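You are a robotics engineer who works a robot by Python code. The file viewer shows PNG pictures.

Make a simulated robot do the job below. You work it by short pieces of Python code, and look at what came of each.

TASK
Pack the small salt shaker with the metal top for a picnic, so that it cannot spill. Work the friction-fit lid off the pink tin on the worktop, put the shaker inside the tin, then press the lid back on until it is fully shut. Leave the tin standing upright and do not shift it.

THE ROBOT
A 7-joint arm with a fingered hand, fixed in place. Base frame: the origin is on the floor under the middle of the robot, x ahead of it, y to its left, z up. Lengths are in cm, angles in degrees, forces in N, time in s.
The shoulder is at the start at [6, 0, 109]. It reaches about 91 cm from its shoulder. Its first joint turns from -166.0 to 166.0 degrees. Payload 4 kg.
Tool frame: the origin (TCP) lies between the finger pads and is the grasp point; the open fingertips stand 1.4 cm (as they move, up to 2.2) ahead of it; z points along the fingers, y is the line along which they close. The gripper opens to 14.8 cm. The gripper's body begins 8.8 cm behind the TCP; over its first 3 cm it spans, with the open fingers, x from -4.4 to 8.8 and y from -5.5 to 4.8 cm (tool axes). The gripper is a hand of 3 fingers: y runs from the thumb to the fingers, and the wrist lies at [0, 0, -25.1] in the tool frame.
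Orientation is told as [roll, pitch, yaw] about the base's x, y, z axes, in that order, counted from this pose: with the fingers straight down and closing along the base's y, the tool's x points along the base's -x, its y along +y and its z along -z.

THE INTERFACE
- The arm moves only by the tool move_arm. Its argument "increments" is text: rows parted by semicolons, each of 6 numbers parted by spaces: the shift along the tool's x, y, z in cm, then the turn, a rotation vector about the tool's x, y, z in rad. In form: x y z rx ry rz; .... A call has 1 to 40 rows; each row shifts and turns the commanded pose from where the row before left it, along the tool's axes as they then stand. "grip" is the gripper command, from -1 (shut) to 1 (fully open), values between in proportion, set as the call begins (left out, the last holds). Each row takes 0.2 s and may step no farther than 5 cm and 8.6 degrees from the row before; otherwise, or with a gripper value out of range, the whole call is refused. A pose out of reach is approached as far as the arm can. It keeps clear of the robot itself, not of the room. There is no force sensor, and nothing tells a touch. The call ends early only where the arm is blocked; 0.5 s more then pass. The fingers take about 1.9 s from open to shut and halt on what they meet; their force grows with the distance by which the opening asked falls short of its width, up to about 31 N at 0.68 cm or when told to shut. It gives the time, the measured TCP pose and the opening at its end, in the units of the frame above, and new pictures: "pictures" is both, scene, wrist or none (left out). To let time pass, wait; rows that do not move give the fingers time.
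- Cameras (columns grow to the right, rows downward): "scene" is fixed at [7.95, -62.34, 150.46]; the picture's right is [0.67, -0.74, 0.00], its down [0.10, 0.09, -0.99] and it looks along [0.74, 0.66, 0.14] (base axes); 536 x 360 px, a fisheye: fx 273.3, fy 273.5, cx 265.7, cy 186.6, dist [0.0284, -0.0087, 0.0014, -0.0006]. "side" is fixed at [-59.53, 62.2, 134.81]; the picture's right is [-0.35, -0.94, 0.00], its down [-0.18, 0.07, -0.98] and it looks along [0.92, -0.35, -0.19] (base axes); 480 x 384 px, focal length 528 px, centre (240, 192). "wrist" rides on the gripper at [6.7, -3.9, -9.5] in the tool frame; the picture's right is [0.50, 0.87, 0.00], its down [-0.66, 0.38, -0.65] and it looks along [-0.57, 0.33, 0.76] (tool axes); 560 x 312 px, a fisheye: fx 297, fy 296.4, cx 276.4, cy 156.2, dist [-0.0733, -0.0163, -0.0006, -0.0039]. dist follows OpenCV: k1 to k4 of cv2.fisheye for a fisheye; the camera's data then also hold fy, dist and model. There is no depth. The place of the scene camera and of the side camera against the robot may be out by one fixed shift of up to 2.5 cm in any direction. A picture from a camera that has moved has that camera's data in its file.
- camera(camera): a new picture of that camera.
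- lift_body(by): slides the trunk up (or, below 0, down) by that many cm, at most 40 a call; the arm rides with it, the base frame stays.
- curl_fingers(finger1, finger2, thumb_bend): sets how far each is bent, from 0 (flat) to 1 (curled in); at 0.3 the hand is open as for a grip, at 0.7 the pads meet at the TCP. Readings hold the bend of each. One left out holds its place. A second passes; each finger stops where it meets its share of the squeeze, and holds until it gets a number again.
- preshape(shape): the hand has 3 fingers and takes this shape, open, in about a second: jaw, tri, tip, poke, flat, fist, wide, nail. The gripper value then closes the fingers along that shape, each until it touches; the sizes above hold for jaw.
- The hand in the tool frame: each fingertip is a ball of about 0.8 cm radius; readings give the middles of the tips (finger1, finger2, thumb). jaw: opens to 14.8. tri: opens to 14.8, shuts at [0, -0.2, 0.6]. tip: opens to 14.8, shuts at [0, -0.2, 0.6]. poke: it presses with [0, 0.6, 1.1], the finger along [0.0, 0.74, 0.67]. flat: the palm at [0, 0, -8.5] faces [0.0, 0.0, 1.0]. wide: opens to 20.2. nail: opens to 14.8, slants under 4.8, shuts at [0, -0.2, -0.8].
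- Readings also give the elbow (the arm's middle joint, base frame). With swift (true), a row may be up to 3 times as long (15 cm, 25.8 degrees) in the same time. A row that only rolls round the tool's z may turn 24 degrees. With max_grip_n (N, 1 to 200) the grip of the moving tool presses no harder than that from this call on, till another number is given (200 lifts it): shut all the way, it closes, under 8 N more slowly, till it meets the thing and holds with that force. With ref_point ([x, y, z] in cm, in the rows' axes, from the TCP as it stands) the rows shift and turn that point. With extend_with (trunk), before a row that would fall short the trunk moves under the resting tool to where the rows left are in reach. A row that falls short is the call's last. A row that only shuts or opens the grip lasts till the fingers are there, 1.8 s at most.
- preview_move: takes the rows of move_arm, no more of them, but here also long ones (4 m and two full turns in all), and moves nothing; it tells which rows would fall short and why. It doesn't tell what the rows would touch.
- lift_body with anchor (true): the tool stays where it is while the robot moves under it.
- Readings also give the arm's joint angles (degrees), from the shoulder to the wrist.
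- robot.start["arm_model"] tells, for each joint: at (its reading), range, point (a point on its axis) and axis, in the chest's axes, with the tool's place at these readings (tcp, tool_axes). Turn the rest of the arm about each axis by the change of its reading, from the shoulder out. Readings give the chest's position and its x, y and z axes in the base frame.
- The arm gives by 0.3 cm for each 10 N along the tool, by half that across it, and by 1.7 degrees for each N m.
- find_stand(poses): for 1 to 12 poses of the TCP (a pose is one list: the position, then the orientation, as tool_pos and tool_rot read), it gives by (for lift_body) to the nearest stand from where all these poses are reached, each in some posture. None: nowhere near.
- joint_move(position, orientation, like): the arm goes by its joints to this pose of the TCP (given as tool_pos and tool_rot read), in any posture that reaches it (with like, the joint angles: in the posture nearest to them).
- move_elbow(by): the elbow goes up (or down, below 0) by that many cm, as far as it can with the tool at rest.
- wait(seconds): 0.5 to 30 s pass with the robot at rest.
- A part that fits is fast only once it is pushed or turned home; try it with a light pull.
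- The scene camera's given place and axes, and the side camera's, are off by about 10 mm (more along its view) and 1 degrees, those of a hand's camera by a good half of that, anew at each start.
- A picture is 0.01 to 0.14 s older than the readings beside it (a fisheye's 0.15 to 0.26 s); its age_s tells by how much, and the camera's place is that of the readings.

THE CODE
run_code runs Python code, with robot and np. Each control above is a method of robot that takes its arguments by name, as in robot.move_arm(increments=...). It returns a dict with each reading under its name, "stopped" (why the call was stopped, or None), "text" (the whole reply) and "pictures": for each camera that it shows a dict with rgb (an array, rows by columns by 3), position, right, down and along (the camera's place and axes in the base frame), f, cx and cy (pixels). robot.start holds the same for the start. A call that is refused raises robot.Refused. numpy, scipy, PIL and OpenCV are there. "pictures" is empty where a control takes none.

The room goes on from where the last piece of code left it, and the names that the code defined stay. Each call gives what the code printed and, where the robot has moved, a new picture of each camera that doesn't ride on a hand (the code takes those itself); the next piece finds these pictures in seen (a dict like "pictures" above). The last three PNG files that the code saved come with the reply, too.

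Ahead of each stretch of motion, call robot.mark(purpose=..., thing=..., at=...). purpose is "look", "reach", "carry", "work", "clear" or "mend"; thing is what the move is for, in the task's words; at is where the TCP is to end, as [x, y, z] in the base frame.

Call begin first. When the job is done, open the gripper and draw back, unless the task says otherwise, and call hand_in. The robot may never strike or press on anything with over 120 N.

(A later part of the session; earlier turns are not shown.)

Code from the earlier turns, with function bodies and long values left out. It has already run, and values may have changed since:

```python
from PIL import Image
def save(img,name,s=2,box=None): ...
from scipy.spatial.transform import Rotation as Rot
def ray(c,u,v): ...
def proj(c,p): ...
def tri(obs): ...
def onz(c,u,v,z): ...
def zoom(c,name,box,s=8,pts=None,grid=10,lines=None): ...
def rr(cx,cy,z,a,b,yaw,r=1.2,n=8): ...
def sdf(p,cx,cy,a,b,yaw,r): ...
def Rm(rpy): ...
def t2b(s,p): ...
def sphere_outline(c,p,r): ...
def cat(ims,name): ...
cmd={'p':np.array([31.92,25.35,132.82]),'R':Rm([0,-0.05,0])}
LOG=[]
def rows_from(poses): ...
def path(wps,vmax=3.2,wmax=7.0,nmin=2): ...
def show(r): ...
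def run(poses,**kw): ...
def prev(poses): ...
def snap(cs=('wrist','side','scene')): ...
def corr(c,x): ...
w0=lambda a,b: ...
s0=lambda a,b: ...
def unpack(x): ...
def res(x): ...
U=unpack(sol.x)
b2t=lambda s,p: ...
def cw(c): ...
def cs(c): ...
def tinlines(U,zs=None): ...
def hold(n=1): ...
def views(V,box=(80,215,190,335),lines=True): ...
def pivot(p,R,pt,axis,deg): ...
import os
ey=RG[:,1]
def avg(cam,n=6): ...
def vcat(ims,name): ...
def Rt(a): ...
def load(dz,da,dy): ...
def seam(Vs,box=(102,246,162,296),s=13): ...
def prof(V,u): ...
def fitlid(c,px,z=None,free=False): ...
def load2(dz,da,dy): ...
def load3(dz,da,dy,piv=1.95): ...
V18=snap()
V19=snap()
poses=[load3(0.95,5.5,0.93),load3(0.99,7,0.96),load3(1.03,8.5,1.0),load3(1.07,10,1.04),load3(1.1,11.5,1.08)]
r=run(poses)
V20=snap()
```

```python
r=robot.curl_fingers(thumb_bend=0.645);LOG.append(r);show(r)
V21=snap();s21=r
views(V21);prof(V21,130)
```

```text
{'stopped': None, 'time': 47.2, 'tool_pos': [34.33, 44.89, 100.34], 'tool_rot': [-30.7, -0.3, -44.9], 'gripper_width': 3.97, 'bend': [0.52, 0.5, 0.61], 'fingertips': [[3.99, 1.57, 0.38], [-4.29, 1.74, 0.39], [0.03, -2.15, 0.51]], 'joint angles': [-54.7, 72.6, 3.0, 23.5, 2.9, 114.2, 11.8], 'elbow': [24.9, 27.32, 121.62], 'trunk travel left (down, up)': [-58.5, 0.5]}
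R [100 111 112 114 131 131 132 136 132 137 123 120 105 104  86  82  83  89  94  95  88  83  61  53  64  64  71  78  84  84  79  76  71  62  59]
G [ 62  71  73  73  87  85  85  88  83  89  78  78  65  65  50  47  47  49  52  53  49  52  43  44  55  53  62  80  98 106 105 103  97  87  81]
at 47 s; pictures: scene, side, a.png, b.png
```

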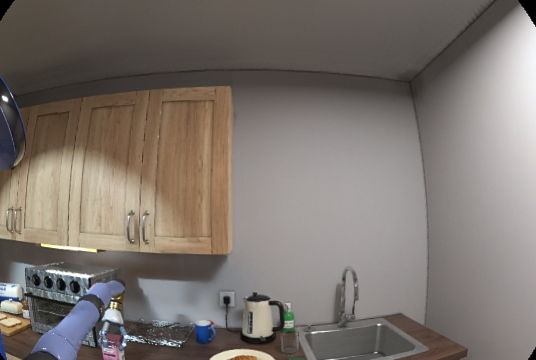

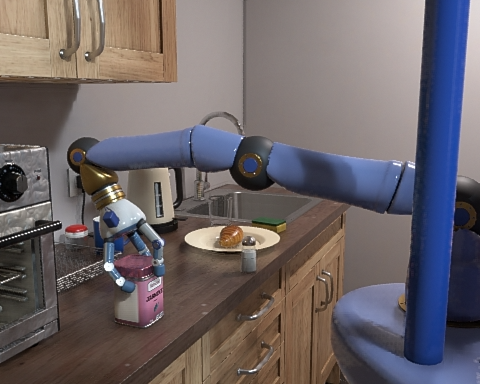

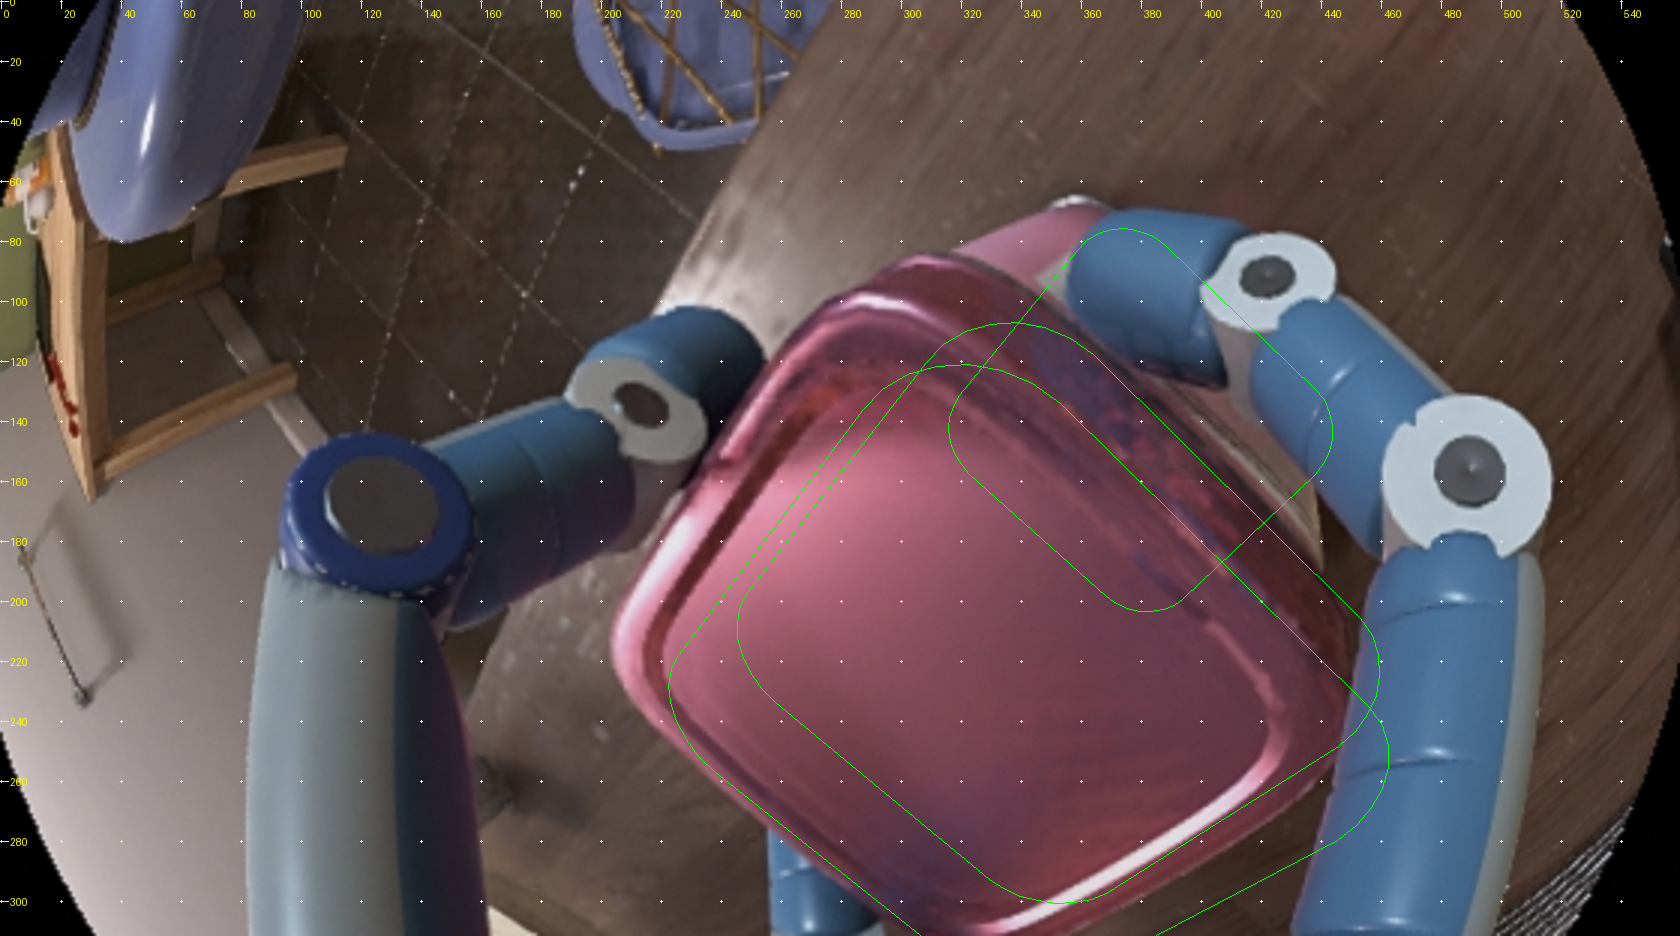

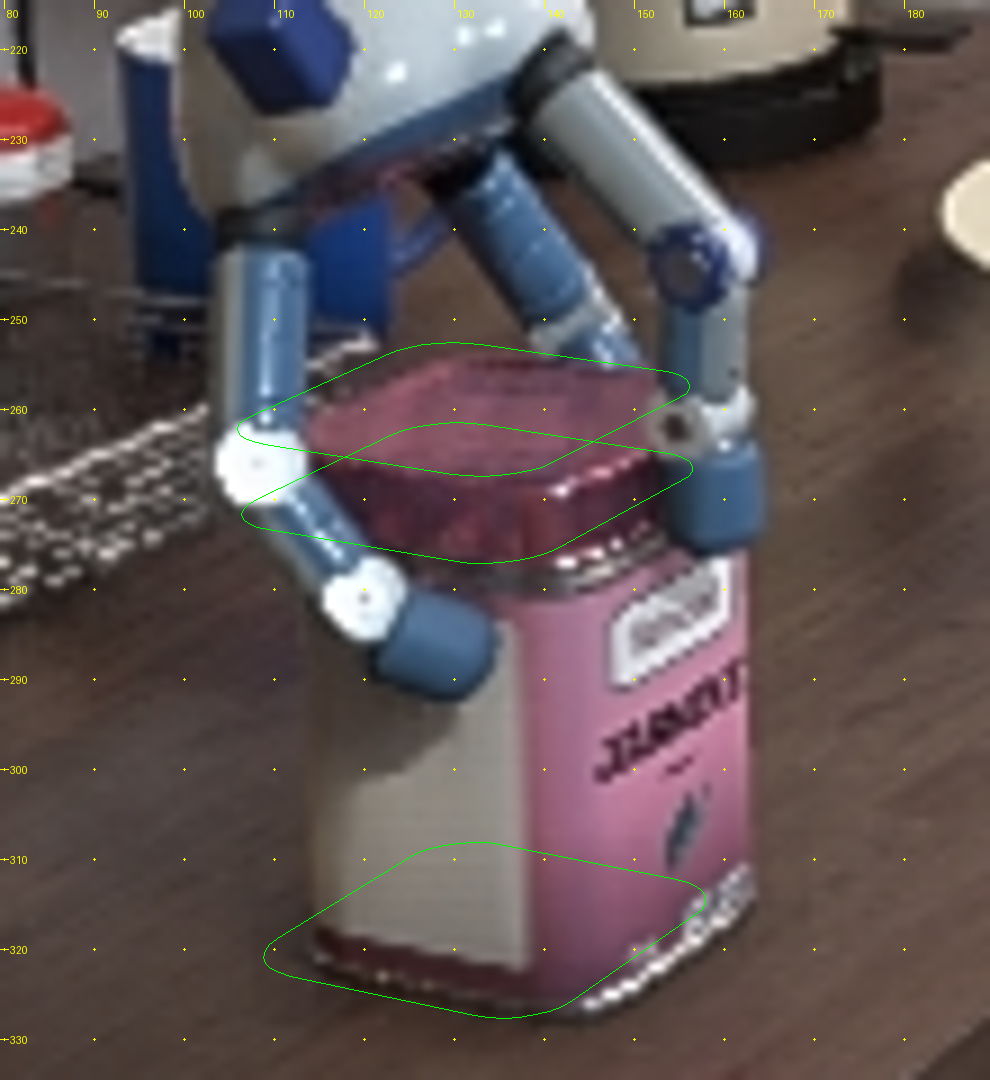

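```python
px=[(203.5,212),(207,228),(225,248),(255,274),(285,299),(445,210),(420,182),(380,143),(340,113),(305,97),(285,97),(272,107),(245,142),(220,178),(440,262),(420,282),(385,305)]
x=fitlid(cw(V21['wrist']),px,free=True)
x2=fitlid(cs(V21['side']),[(114,261),(121,257),(130,253.3),(138,253.7),(150,255.5),(147,266.3),(141,268.8),(133,268),(122,266)]);print(U['T'])
def Ry(yaw,a): return Rm([0,0,yaw])@Rot.from_rotvec([np.radians(a),0,0]).as_matrix()
TC=np.array([x[0]+0.2,x[1]-0.05,0]);print('tin',TC)
YD=-90.3;AD=12
eyd=Rm([0,0,YD])[:,1];exd=Rm([0,0,YD])[:,0];print(eyd,exd)
def poseD(TC,dz=0,da=0,dy=0):
    F=TC+eyd*1.6;F[2]=100.1
    Q0=Ry(YD,AD);Q=Ry(YD,AD+da);pv=np.array([0,2.5,0.2])
    return (F+[0,0,-dz]-eyd*dy-Q@pv,Q)
print(poseD(TC))
mid=(TC+[0,0,101.3]-0.6*(ey+eyd)/1.85,Ry(-58,16))
poses=path([mid,poseD(TC)],wmax=6.5)
def clear(poses,R,TC,yaw=-45.3):
    out=[]
    for p,Q in poses:
        t=p+np.array([[.866*R,.5*R,.2],[-.866*R,.5*R,.2],[0,-R,.2]])@Q.T
        out.append(np.r_[sdf(t,TC[0],TC[1],7.55,7.55,yaw,1.43)-1.0,t[:,2]])
    return np.array(out)
print(clear(poses,7.3,TC))
prev(poses+[poseD(np.array([37.3,47.5,0]),1,12,0.3)])
```

```text
[ 36.12  47.18 -44.87 103.22] 0.28
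[ 36.17  46.81 -44.58] 0.33
[ 37.04  47.52 102.82   7.54 -45.11   1.43]
tin [36.32 47.13  0.  ]
[ 1.   -0.01  0.  ] [0.01 1.   0.  ]
(array([ 35.52,  47.13, 100.82]), array([[ 0.01,  0.98, -0.21],
       [ 1.  , -0.01,  0.  ],
       [ 0.  , -0.21, -0.98]]))
[[  1.34   1.75   4.37  98.29  98.33 103.76]
 [  1.27   1.79   3.79  98.82  98.9  103.74]
 [  1.2    1.84   3.13  99.45  99.54 103.62]
 [  1.32   1.89   2.73  99.95  99.99 103.31]
 [  1.32   2.     2.55 100.11 100.14 103.07]
 [  1.31   2.08   2.34 100.13 100.18 102.97]
 [  1.36   2.09   2.19 100.14 100.2  102.85]
 [  1.43   2.03   2.12 100.11 100.16 102.69]
 [  1.52   1.89   2.13 100.03 100.07 102.47]
 [  1.59   1.72   2.19  99.93  99.94 102.26]
 [  1.63   1.63   2.24  99.86  99.86 102.14]]
every row is in reach
fingertips at the last pose, as now bent (base frame): [[37.8, 51.4, 99.2], [38.0, 43.1, 99.1], [34.3, 47.5, 100.7]]
at 47 s; pictures: scene, side
```

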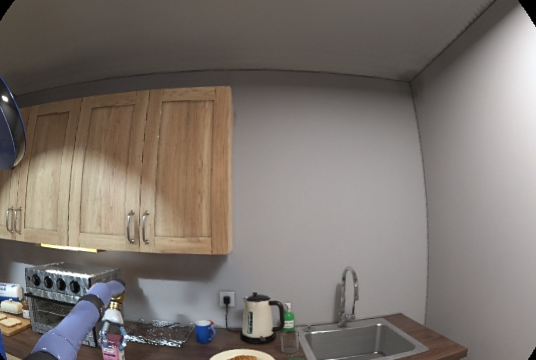

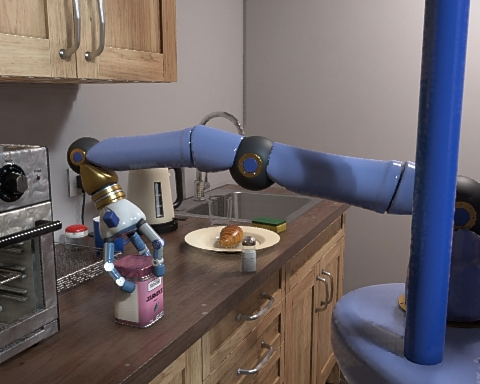

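```python
TC=np.array([36.1,46.9,0])
robot.mark(purpose='reach',thing='pink tin and its lid',at=list(poseD(TC)[0]))
mid=(TC+[0,0,101.1]-0.9*(ey+eyd)/1.85,Ry(-58,16))
poses=path([mid,poseD(TC)],wmax=6.5)
print(clear(poses,6.9,TC)[:,:3].min(0))
r=run([(cmd['p']+[0,0,0.2],Rt(30.5))]*2+poses,grip=0.65)
V22=snap();s22=r
views(V22)
```

```text
[0.86 1.24 1.85]
{'stopped': None, 'time': 50.2, 'tool_pos': [35.46, 46.87, 100.77], 'tool_rot': [-12.1, 0.0, -90.2], 'gripper_width': 12.36, 'bend': [0.37, 0.37, 0.37], 'fingertips': [[6.0, 3.53, 0.6], [-5.98, 3.42, 0.55], [-0.01, -6.98, 0.58]], 'joint angles': [-55.2, 47.3, -3.3, 66.8, 12.7, 73.5, 48.7], 'elbow': [21.68, 22.3, 135.25], 'trunk travel left (down, up)': [-58.5, 0.5]}
cmd [ 35.3   46.9  100.82]
at 50 s; pictures: scene, side, a.png, b.png
```

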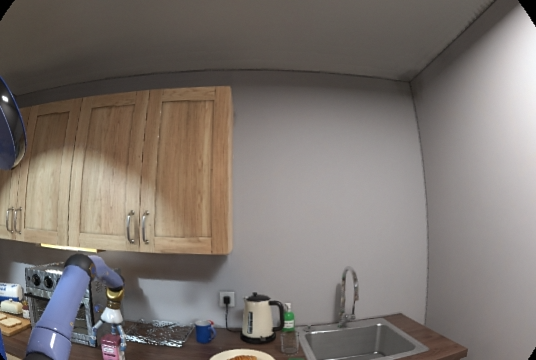

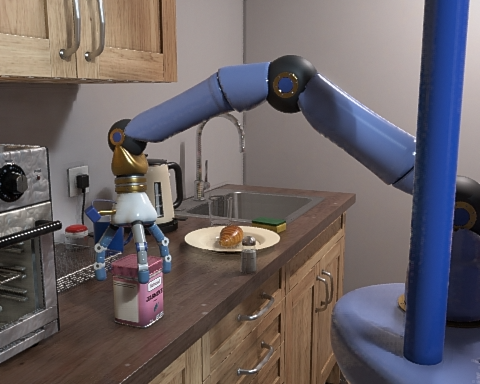

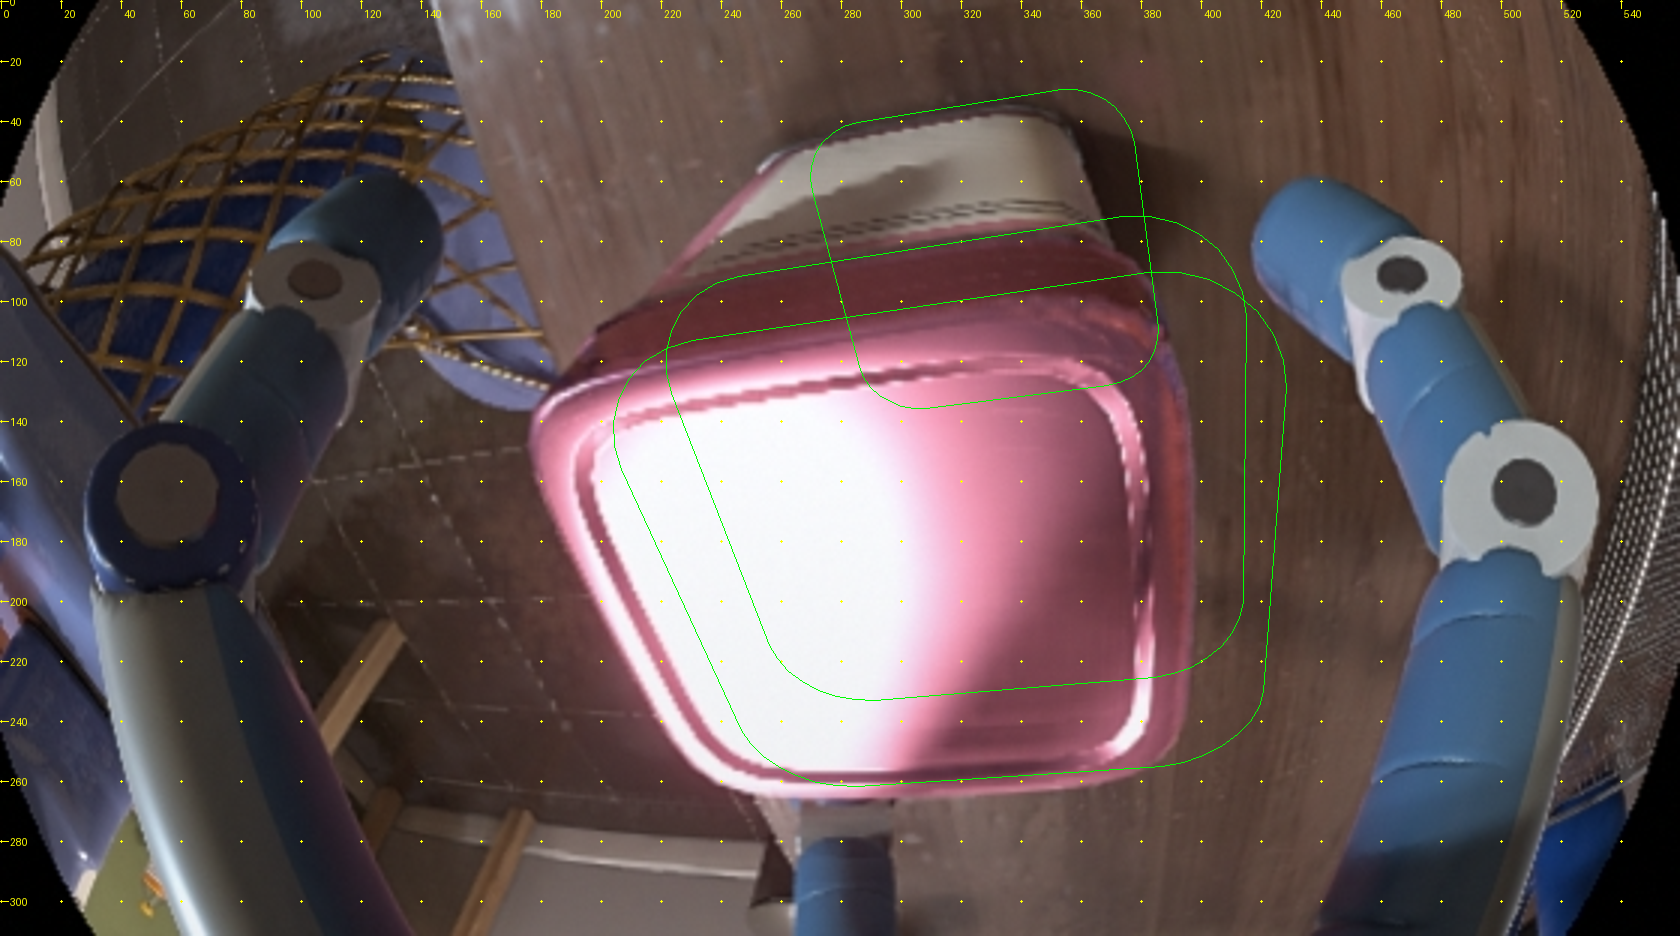

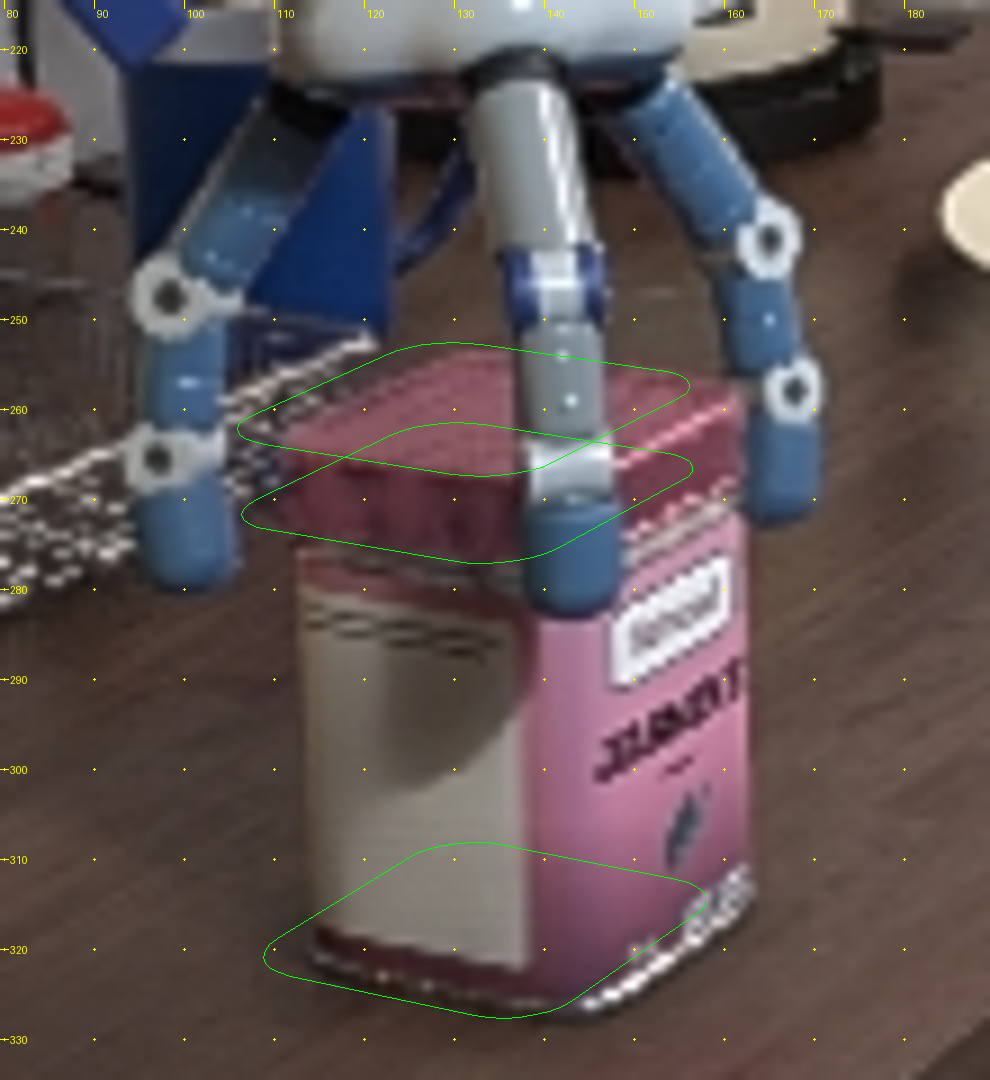

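```python
px=[(176.5,146),(180,162),(200,205),(222,245),(235,260),(255,265.5),(290,266),(340,263),(375,258.5),(390,252),(395.5,238),(397,200),(397,160),(394,128),(386,111),(372,102),(350,102),(300,109),(250,116),(205,123.5),(185,131)]
x=fitlid(cw(V22['wrist']),px,free=True)
tc=np.array([x[0],x[1],0])
for name,t in zip(('f1','f2','th'),t2b(s22,[[4.35,2.5,.2],[-4.35,2.5,.2],[0,-4.7,.2]])):
    print(name,(t-tc)@exd,(t-tc)@eyd,t[2],t[2]-x[3])
```

```text
[ 36.31  46.65 -45.18 103.01] 0.12
f1 4.57067523394555 1.5437168949463387 100.05039694538873 -2.954822241362635
f2 -4.1293115152000555 1.5589012517296548 100.05039694538873 -2.954822241362635
th 0.20839467907727902 -5.48871950873365 101.55965059829624 -1.4455685884551173
at 50 s; pictures: none, as the robot has not moved
```

```python
r=run(hold(6),grip=-1,max_grip_n=31)
TC2=TC+[0.7,0.55,0]
robot.mark(purpose='mend',thing='pink tin',at=list(poseD(TC2)[0]))
r=run([poseD(TC+(TC2-TC)*f,dz=-0.1*(f<1)) for f in (0.2,0.5,0.8,1.0)])
V23=snap();s23=r
views(V23)
```

```text
{'stopped': None, 'time': 54.0, 'tool_pos': [35.46, 46.86, 100.74], 'tool_rot': [-11.8, 0.0, -90.3], 'gripper_width': 7.73, 'bend': [0.51, 0.46, 0.5], 'fingertips': [[3.83, 2.27, 0.54], [-4.54, 2.59, 0.54], [-0.04, -4.36, 0.5]], 'joint angles': [-55.4, 47.3, -3.4, 66.9, 12.5, 73.4, 48.8], 'elbow': [21.66, 22.16, 135.18], 'trunk travel left (down, up)': [-58.5, 0.5]}
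cmd [ 35.3   46.9  100.82]
{'stopped': None, 'time': 55.2, 'tool_pos': [36.06, 47.46, 100.69], 'tool_rot': [-12.1, 0.1, -90.3], 'gripper_width': 7.73, 'bend': [0.51, 0.45, 0.5], 'fingertips': [[3.65, 2.33, 0.45], [-4.7, 2.64, 0.61], [-0.04, -4.36, 0.5]], 'joint angles': [-55.1, 49.0, -3.3, 63.6, 12.5, 75.0, 49.0], 'elbow': [22.0, 22.53, 134.15], 'trunk travel left (down, up)': [-58.5, 0.5]}
cmd [ 36.    47.45 100.82]
at 55 s; pictures: scene, side, a.png, b.png
```

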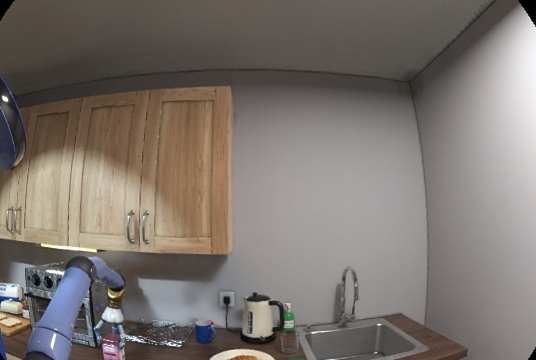

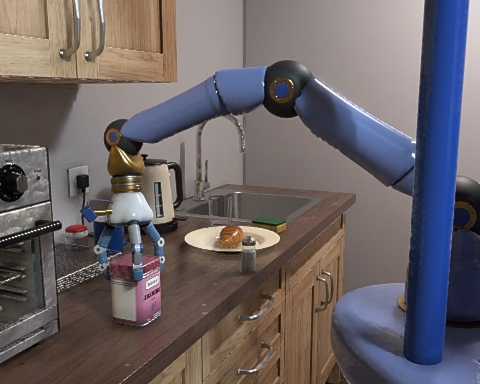

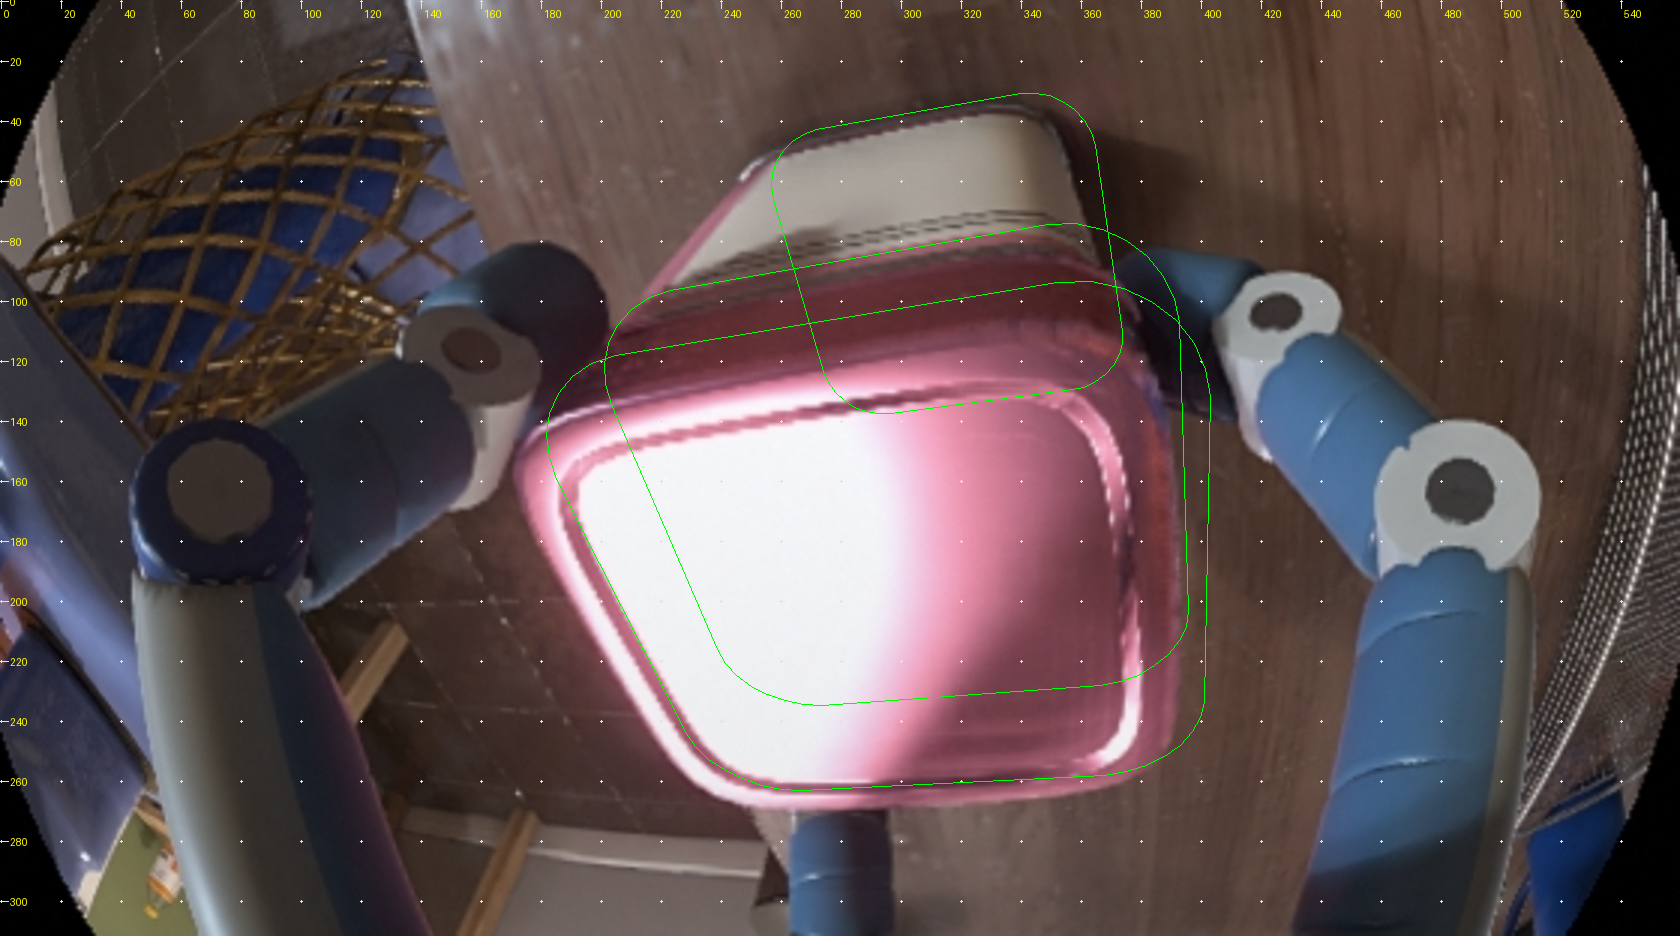

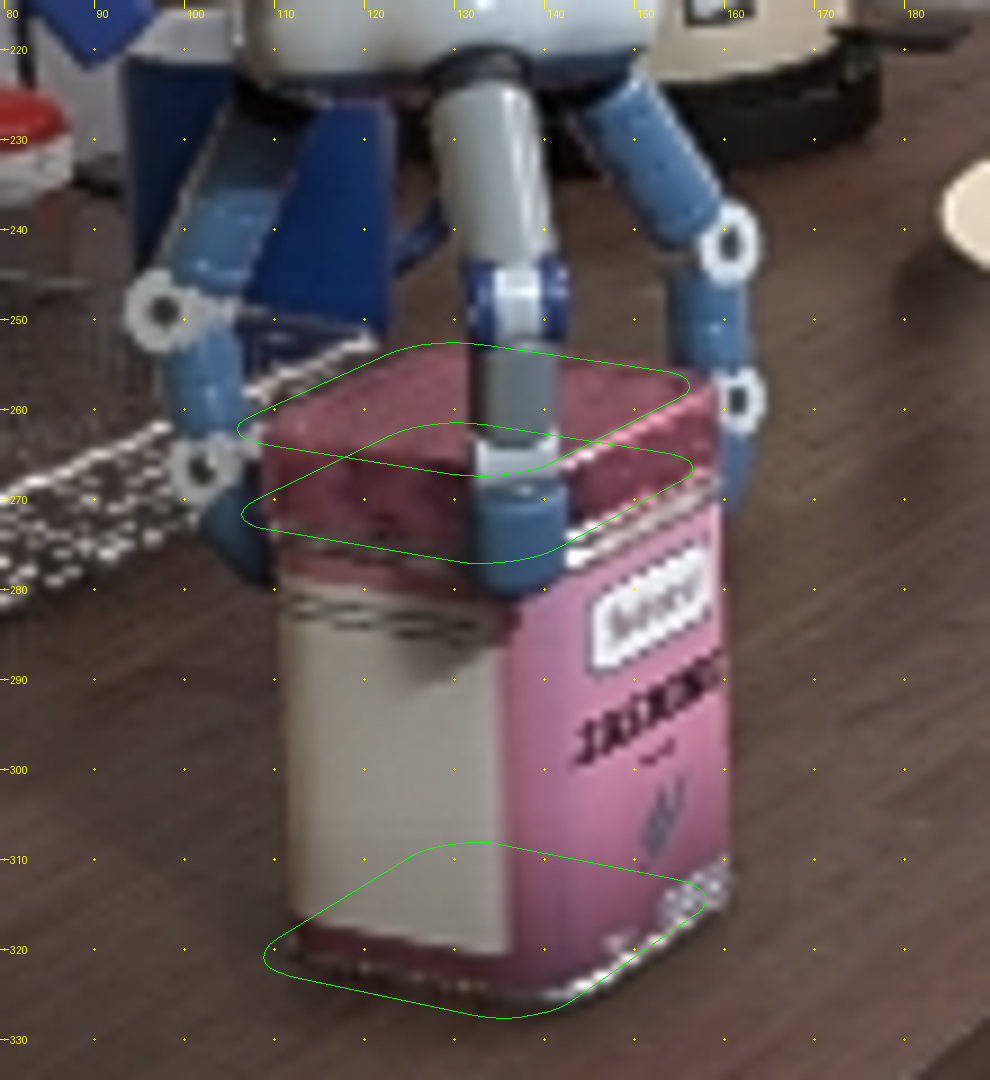

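```python
robot.mark(purpose='work',thing='lid of the pink tin',at=list(poseD(TC2,1.25,8,0.6)[0]))
r=run([poseD(TC2,*a) for a in [(0.25,0.3,0.1),(0.5,1.2,0.22),(0.72,2.5,0.33),(0.9,4,0.42),(1.05,5.5,0.5),(1.17,7,0.56),(1.25,8,0.6)]])
V24=snap();s24=r
views(V24);prof(V24,122)
```

```text
{'stopped': None, 'time': 56.8, 'tool_pos': [36.18, 47.39, 100.44], 'tool_rot': [-17.7, -0.1, -90.2], 'gripper_width': 7.58, 'bend': [0.53, 0.45, 0.5], 'fingertips': [[3.6, 2.19, 0.45], [-4.8, 2.59, 0.49], [-0.04, -4.36, 0.5]], 'joint angles': [-52.2, 53.0, -1.5, 57.6, 15.0, 81.1, 47.5], 'elbow': [23.67, 22.86, 132.39], 'trunk travel left (down, up)': [-58.5, 0.5]}
cmd [35.52 47.46 99.89]
R [115 130 132 136 135 135 135 133 130 109  87  85  83  82  82  86  86  85  77  77  71  79  88  97  95 100 127 109  94 100 109 128 135 141 146]
G [ 76  84  83  88  87  87  87  86  83  65  46  47  46  46  45  48  49  50  52  64  65  70  68  67  63  75 112 101  88  94 103 123 130 136 141]
at 57 s; pictures: scene, side, a.png, b.png
```

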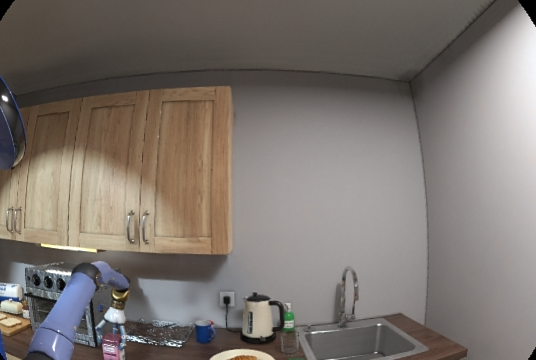

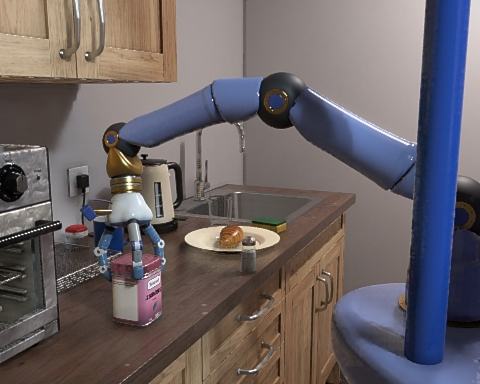

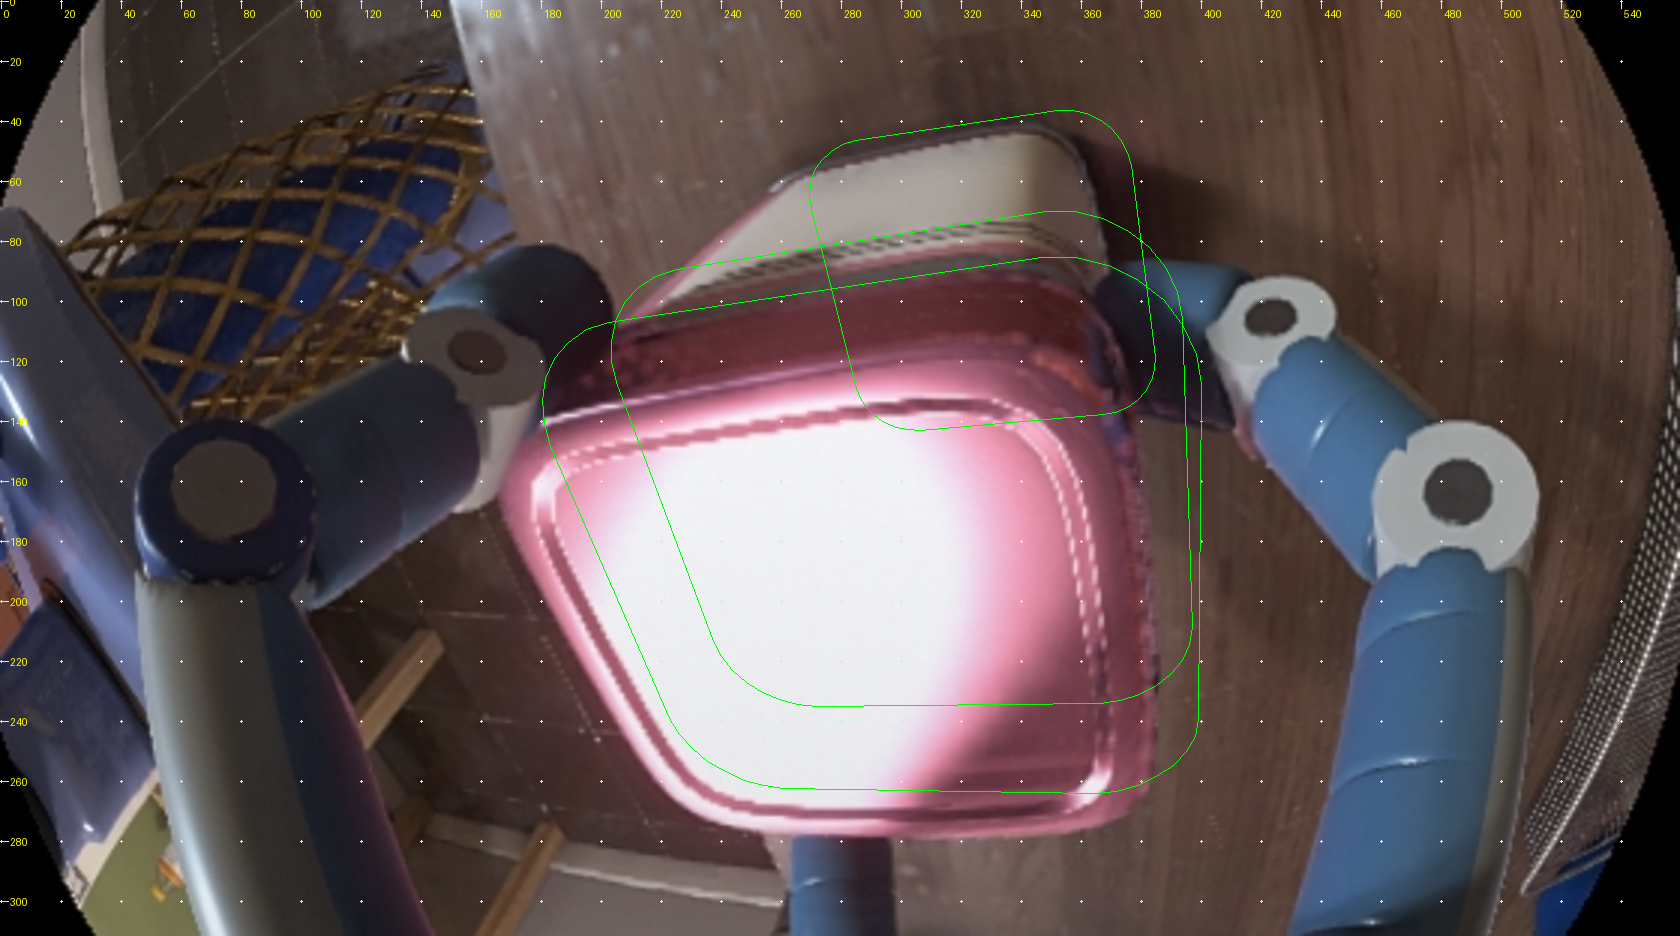

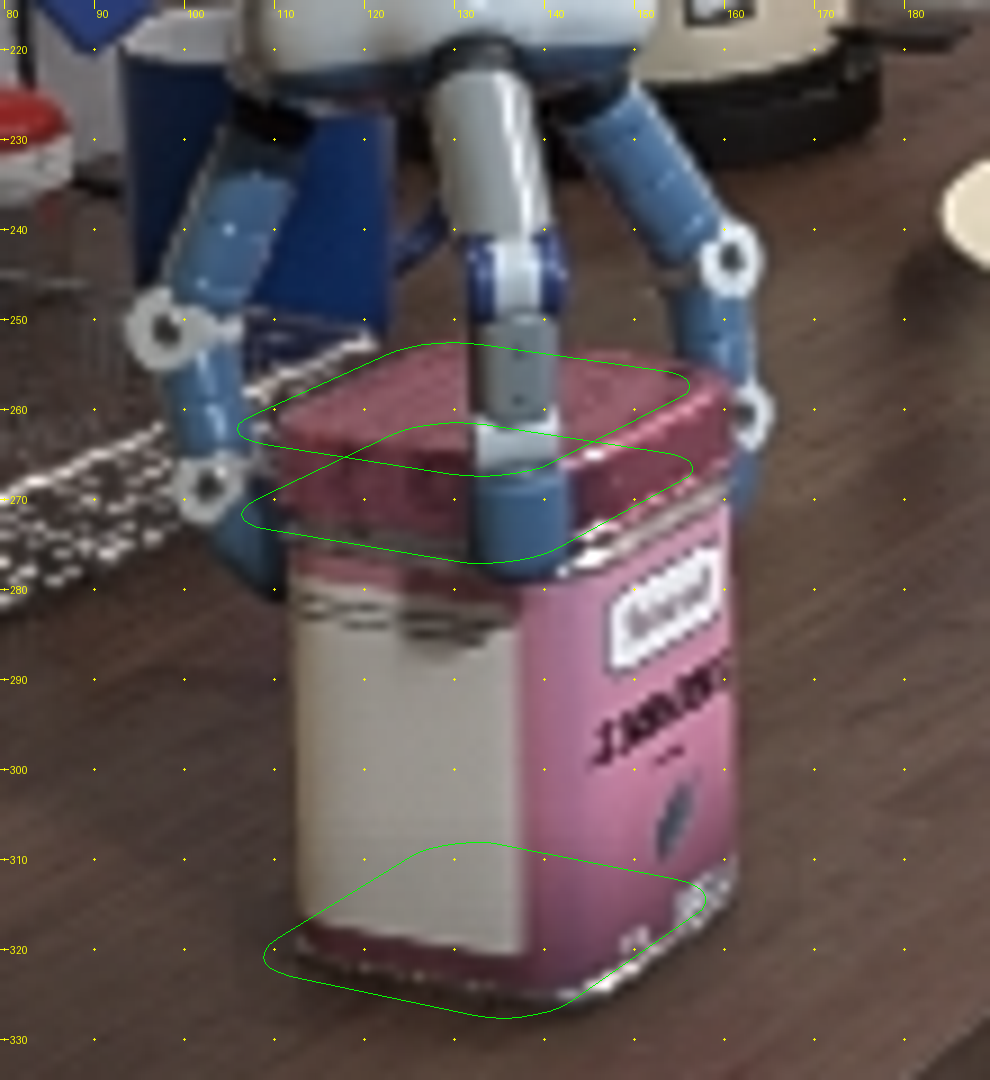

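```python
r=run([poseD(TC2,*a) for a in [(1.27,9.3,0.62),(1.29,10.7,0.64),(1.3,12,0.66)]])
V25=snap();s25=r
views(V25);prof(V25,122)
```

```text
{'stopped': None, 'time': 57.9, 'tool_pos': [35.99, 47.4, 100.79], 'tool_rot': [-21.3, -0.3, -90.3], 'gripper_width': 7.66, 'bend': [0.53, 0.45, 0.5], 'fingertips': [[3.47, 1.99, 0.24], [-4.8, 2.59, 0.49], [-0.03, -4.47, 0.45]], 'joint angles': [-50.7, 55.6, -0.4, 53.3, 16.6, 85.4, 47.4], 'elbow': [25.02, 23.27, 131.0], 'trunk travel left (down, up)': [-58.5, 0.5]}
cmd [ 35.54  47.46 100.  ]
R [115 126 133 131 133 133 128 109  92  85  85  84  84  83  83  87  84  81  77  72  76  93  95  93 122 125  82 123  80 128 148 151 153 154 155]
G [ 79  83  89  87  90  90  85  67  51  47  47  47  47  47  46  49  52  63  69  65  64  69  64  65 105 116  77 118  76 124 145 148 149 150 152]
at 58 s; pictures: scene, side, a.png, b.png
```

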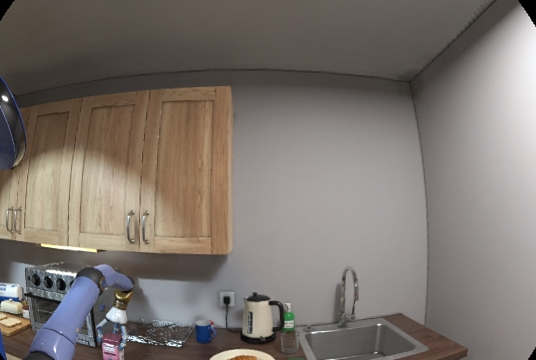

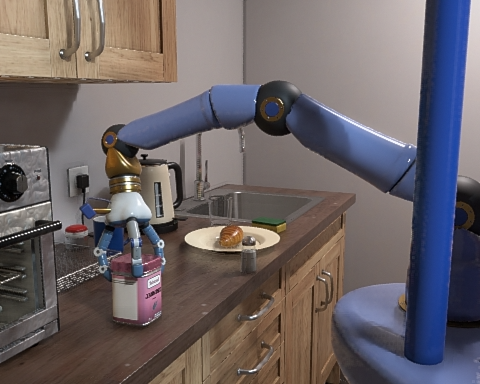

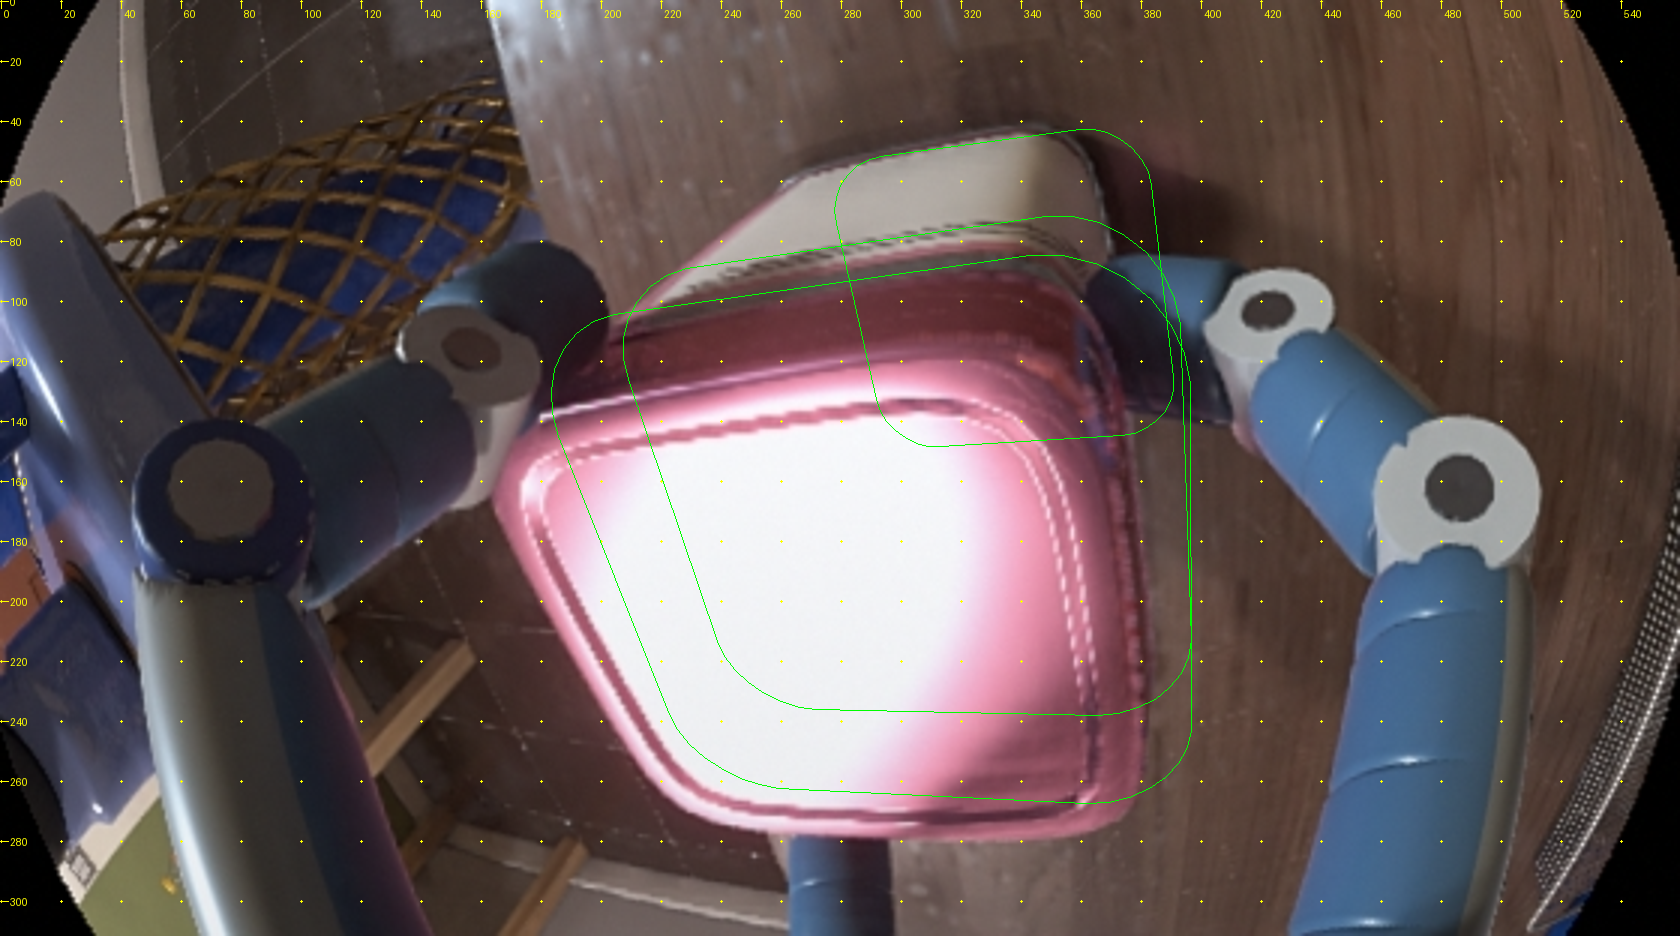

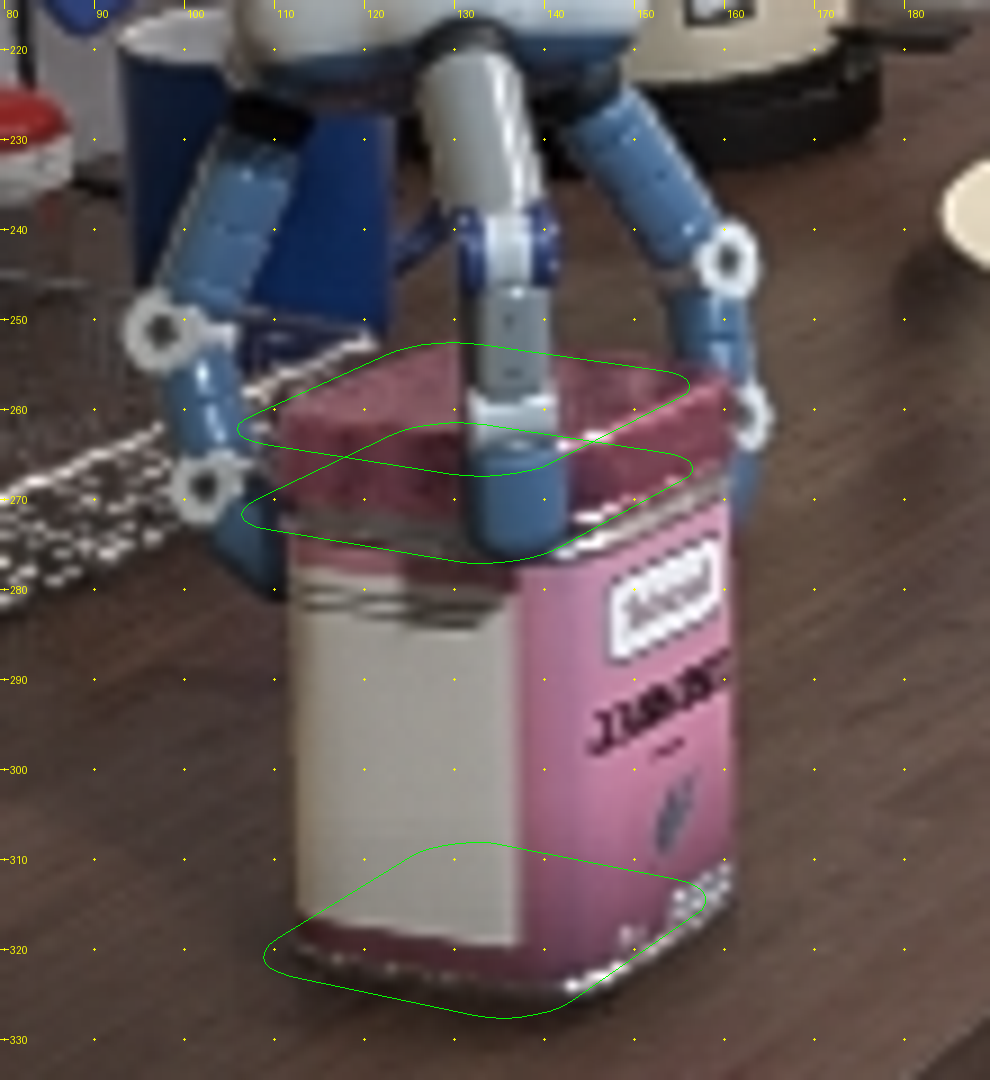

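```python
ims=[zoom(V['side'],'t.png',(104,246,166,296),12,grid=5) for V in (V22,V23,V24,V25)]
cat(ims[:2],'t1.png');cat(ims[2:],'t2.png');vcat([Image.open('t1.png'),Image.open('t2.png')],'a.png')
ims=[zoom(V['wrist'],'t.png',(190,60,400,145),7,grid=10) for V in (V23,V25)]
vcat(ims,'b.png')
ims=[zoom(V['scene'],'t.png',(95,322,135,360),18,grid=5) for V in (V22,V25)]
cat(ims,'c.png')
for f in ('t.png','t1.png','t2.png'): os.remove(f)
```

```text
at 58 s; pictures: a.png, b.png, c.png
```

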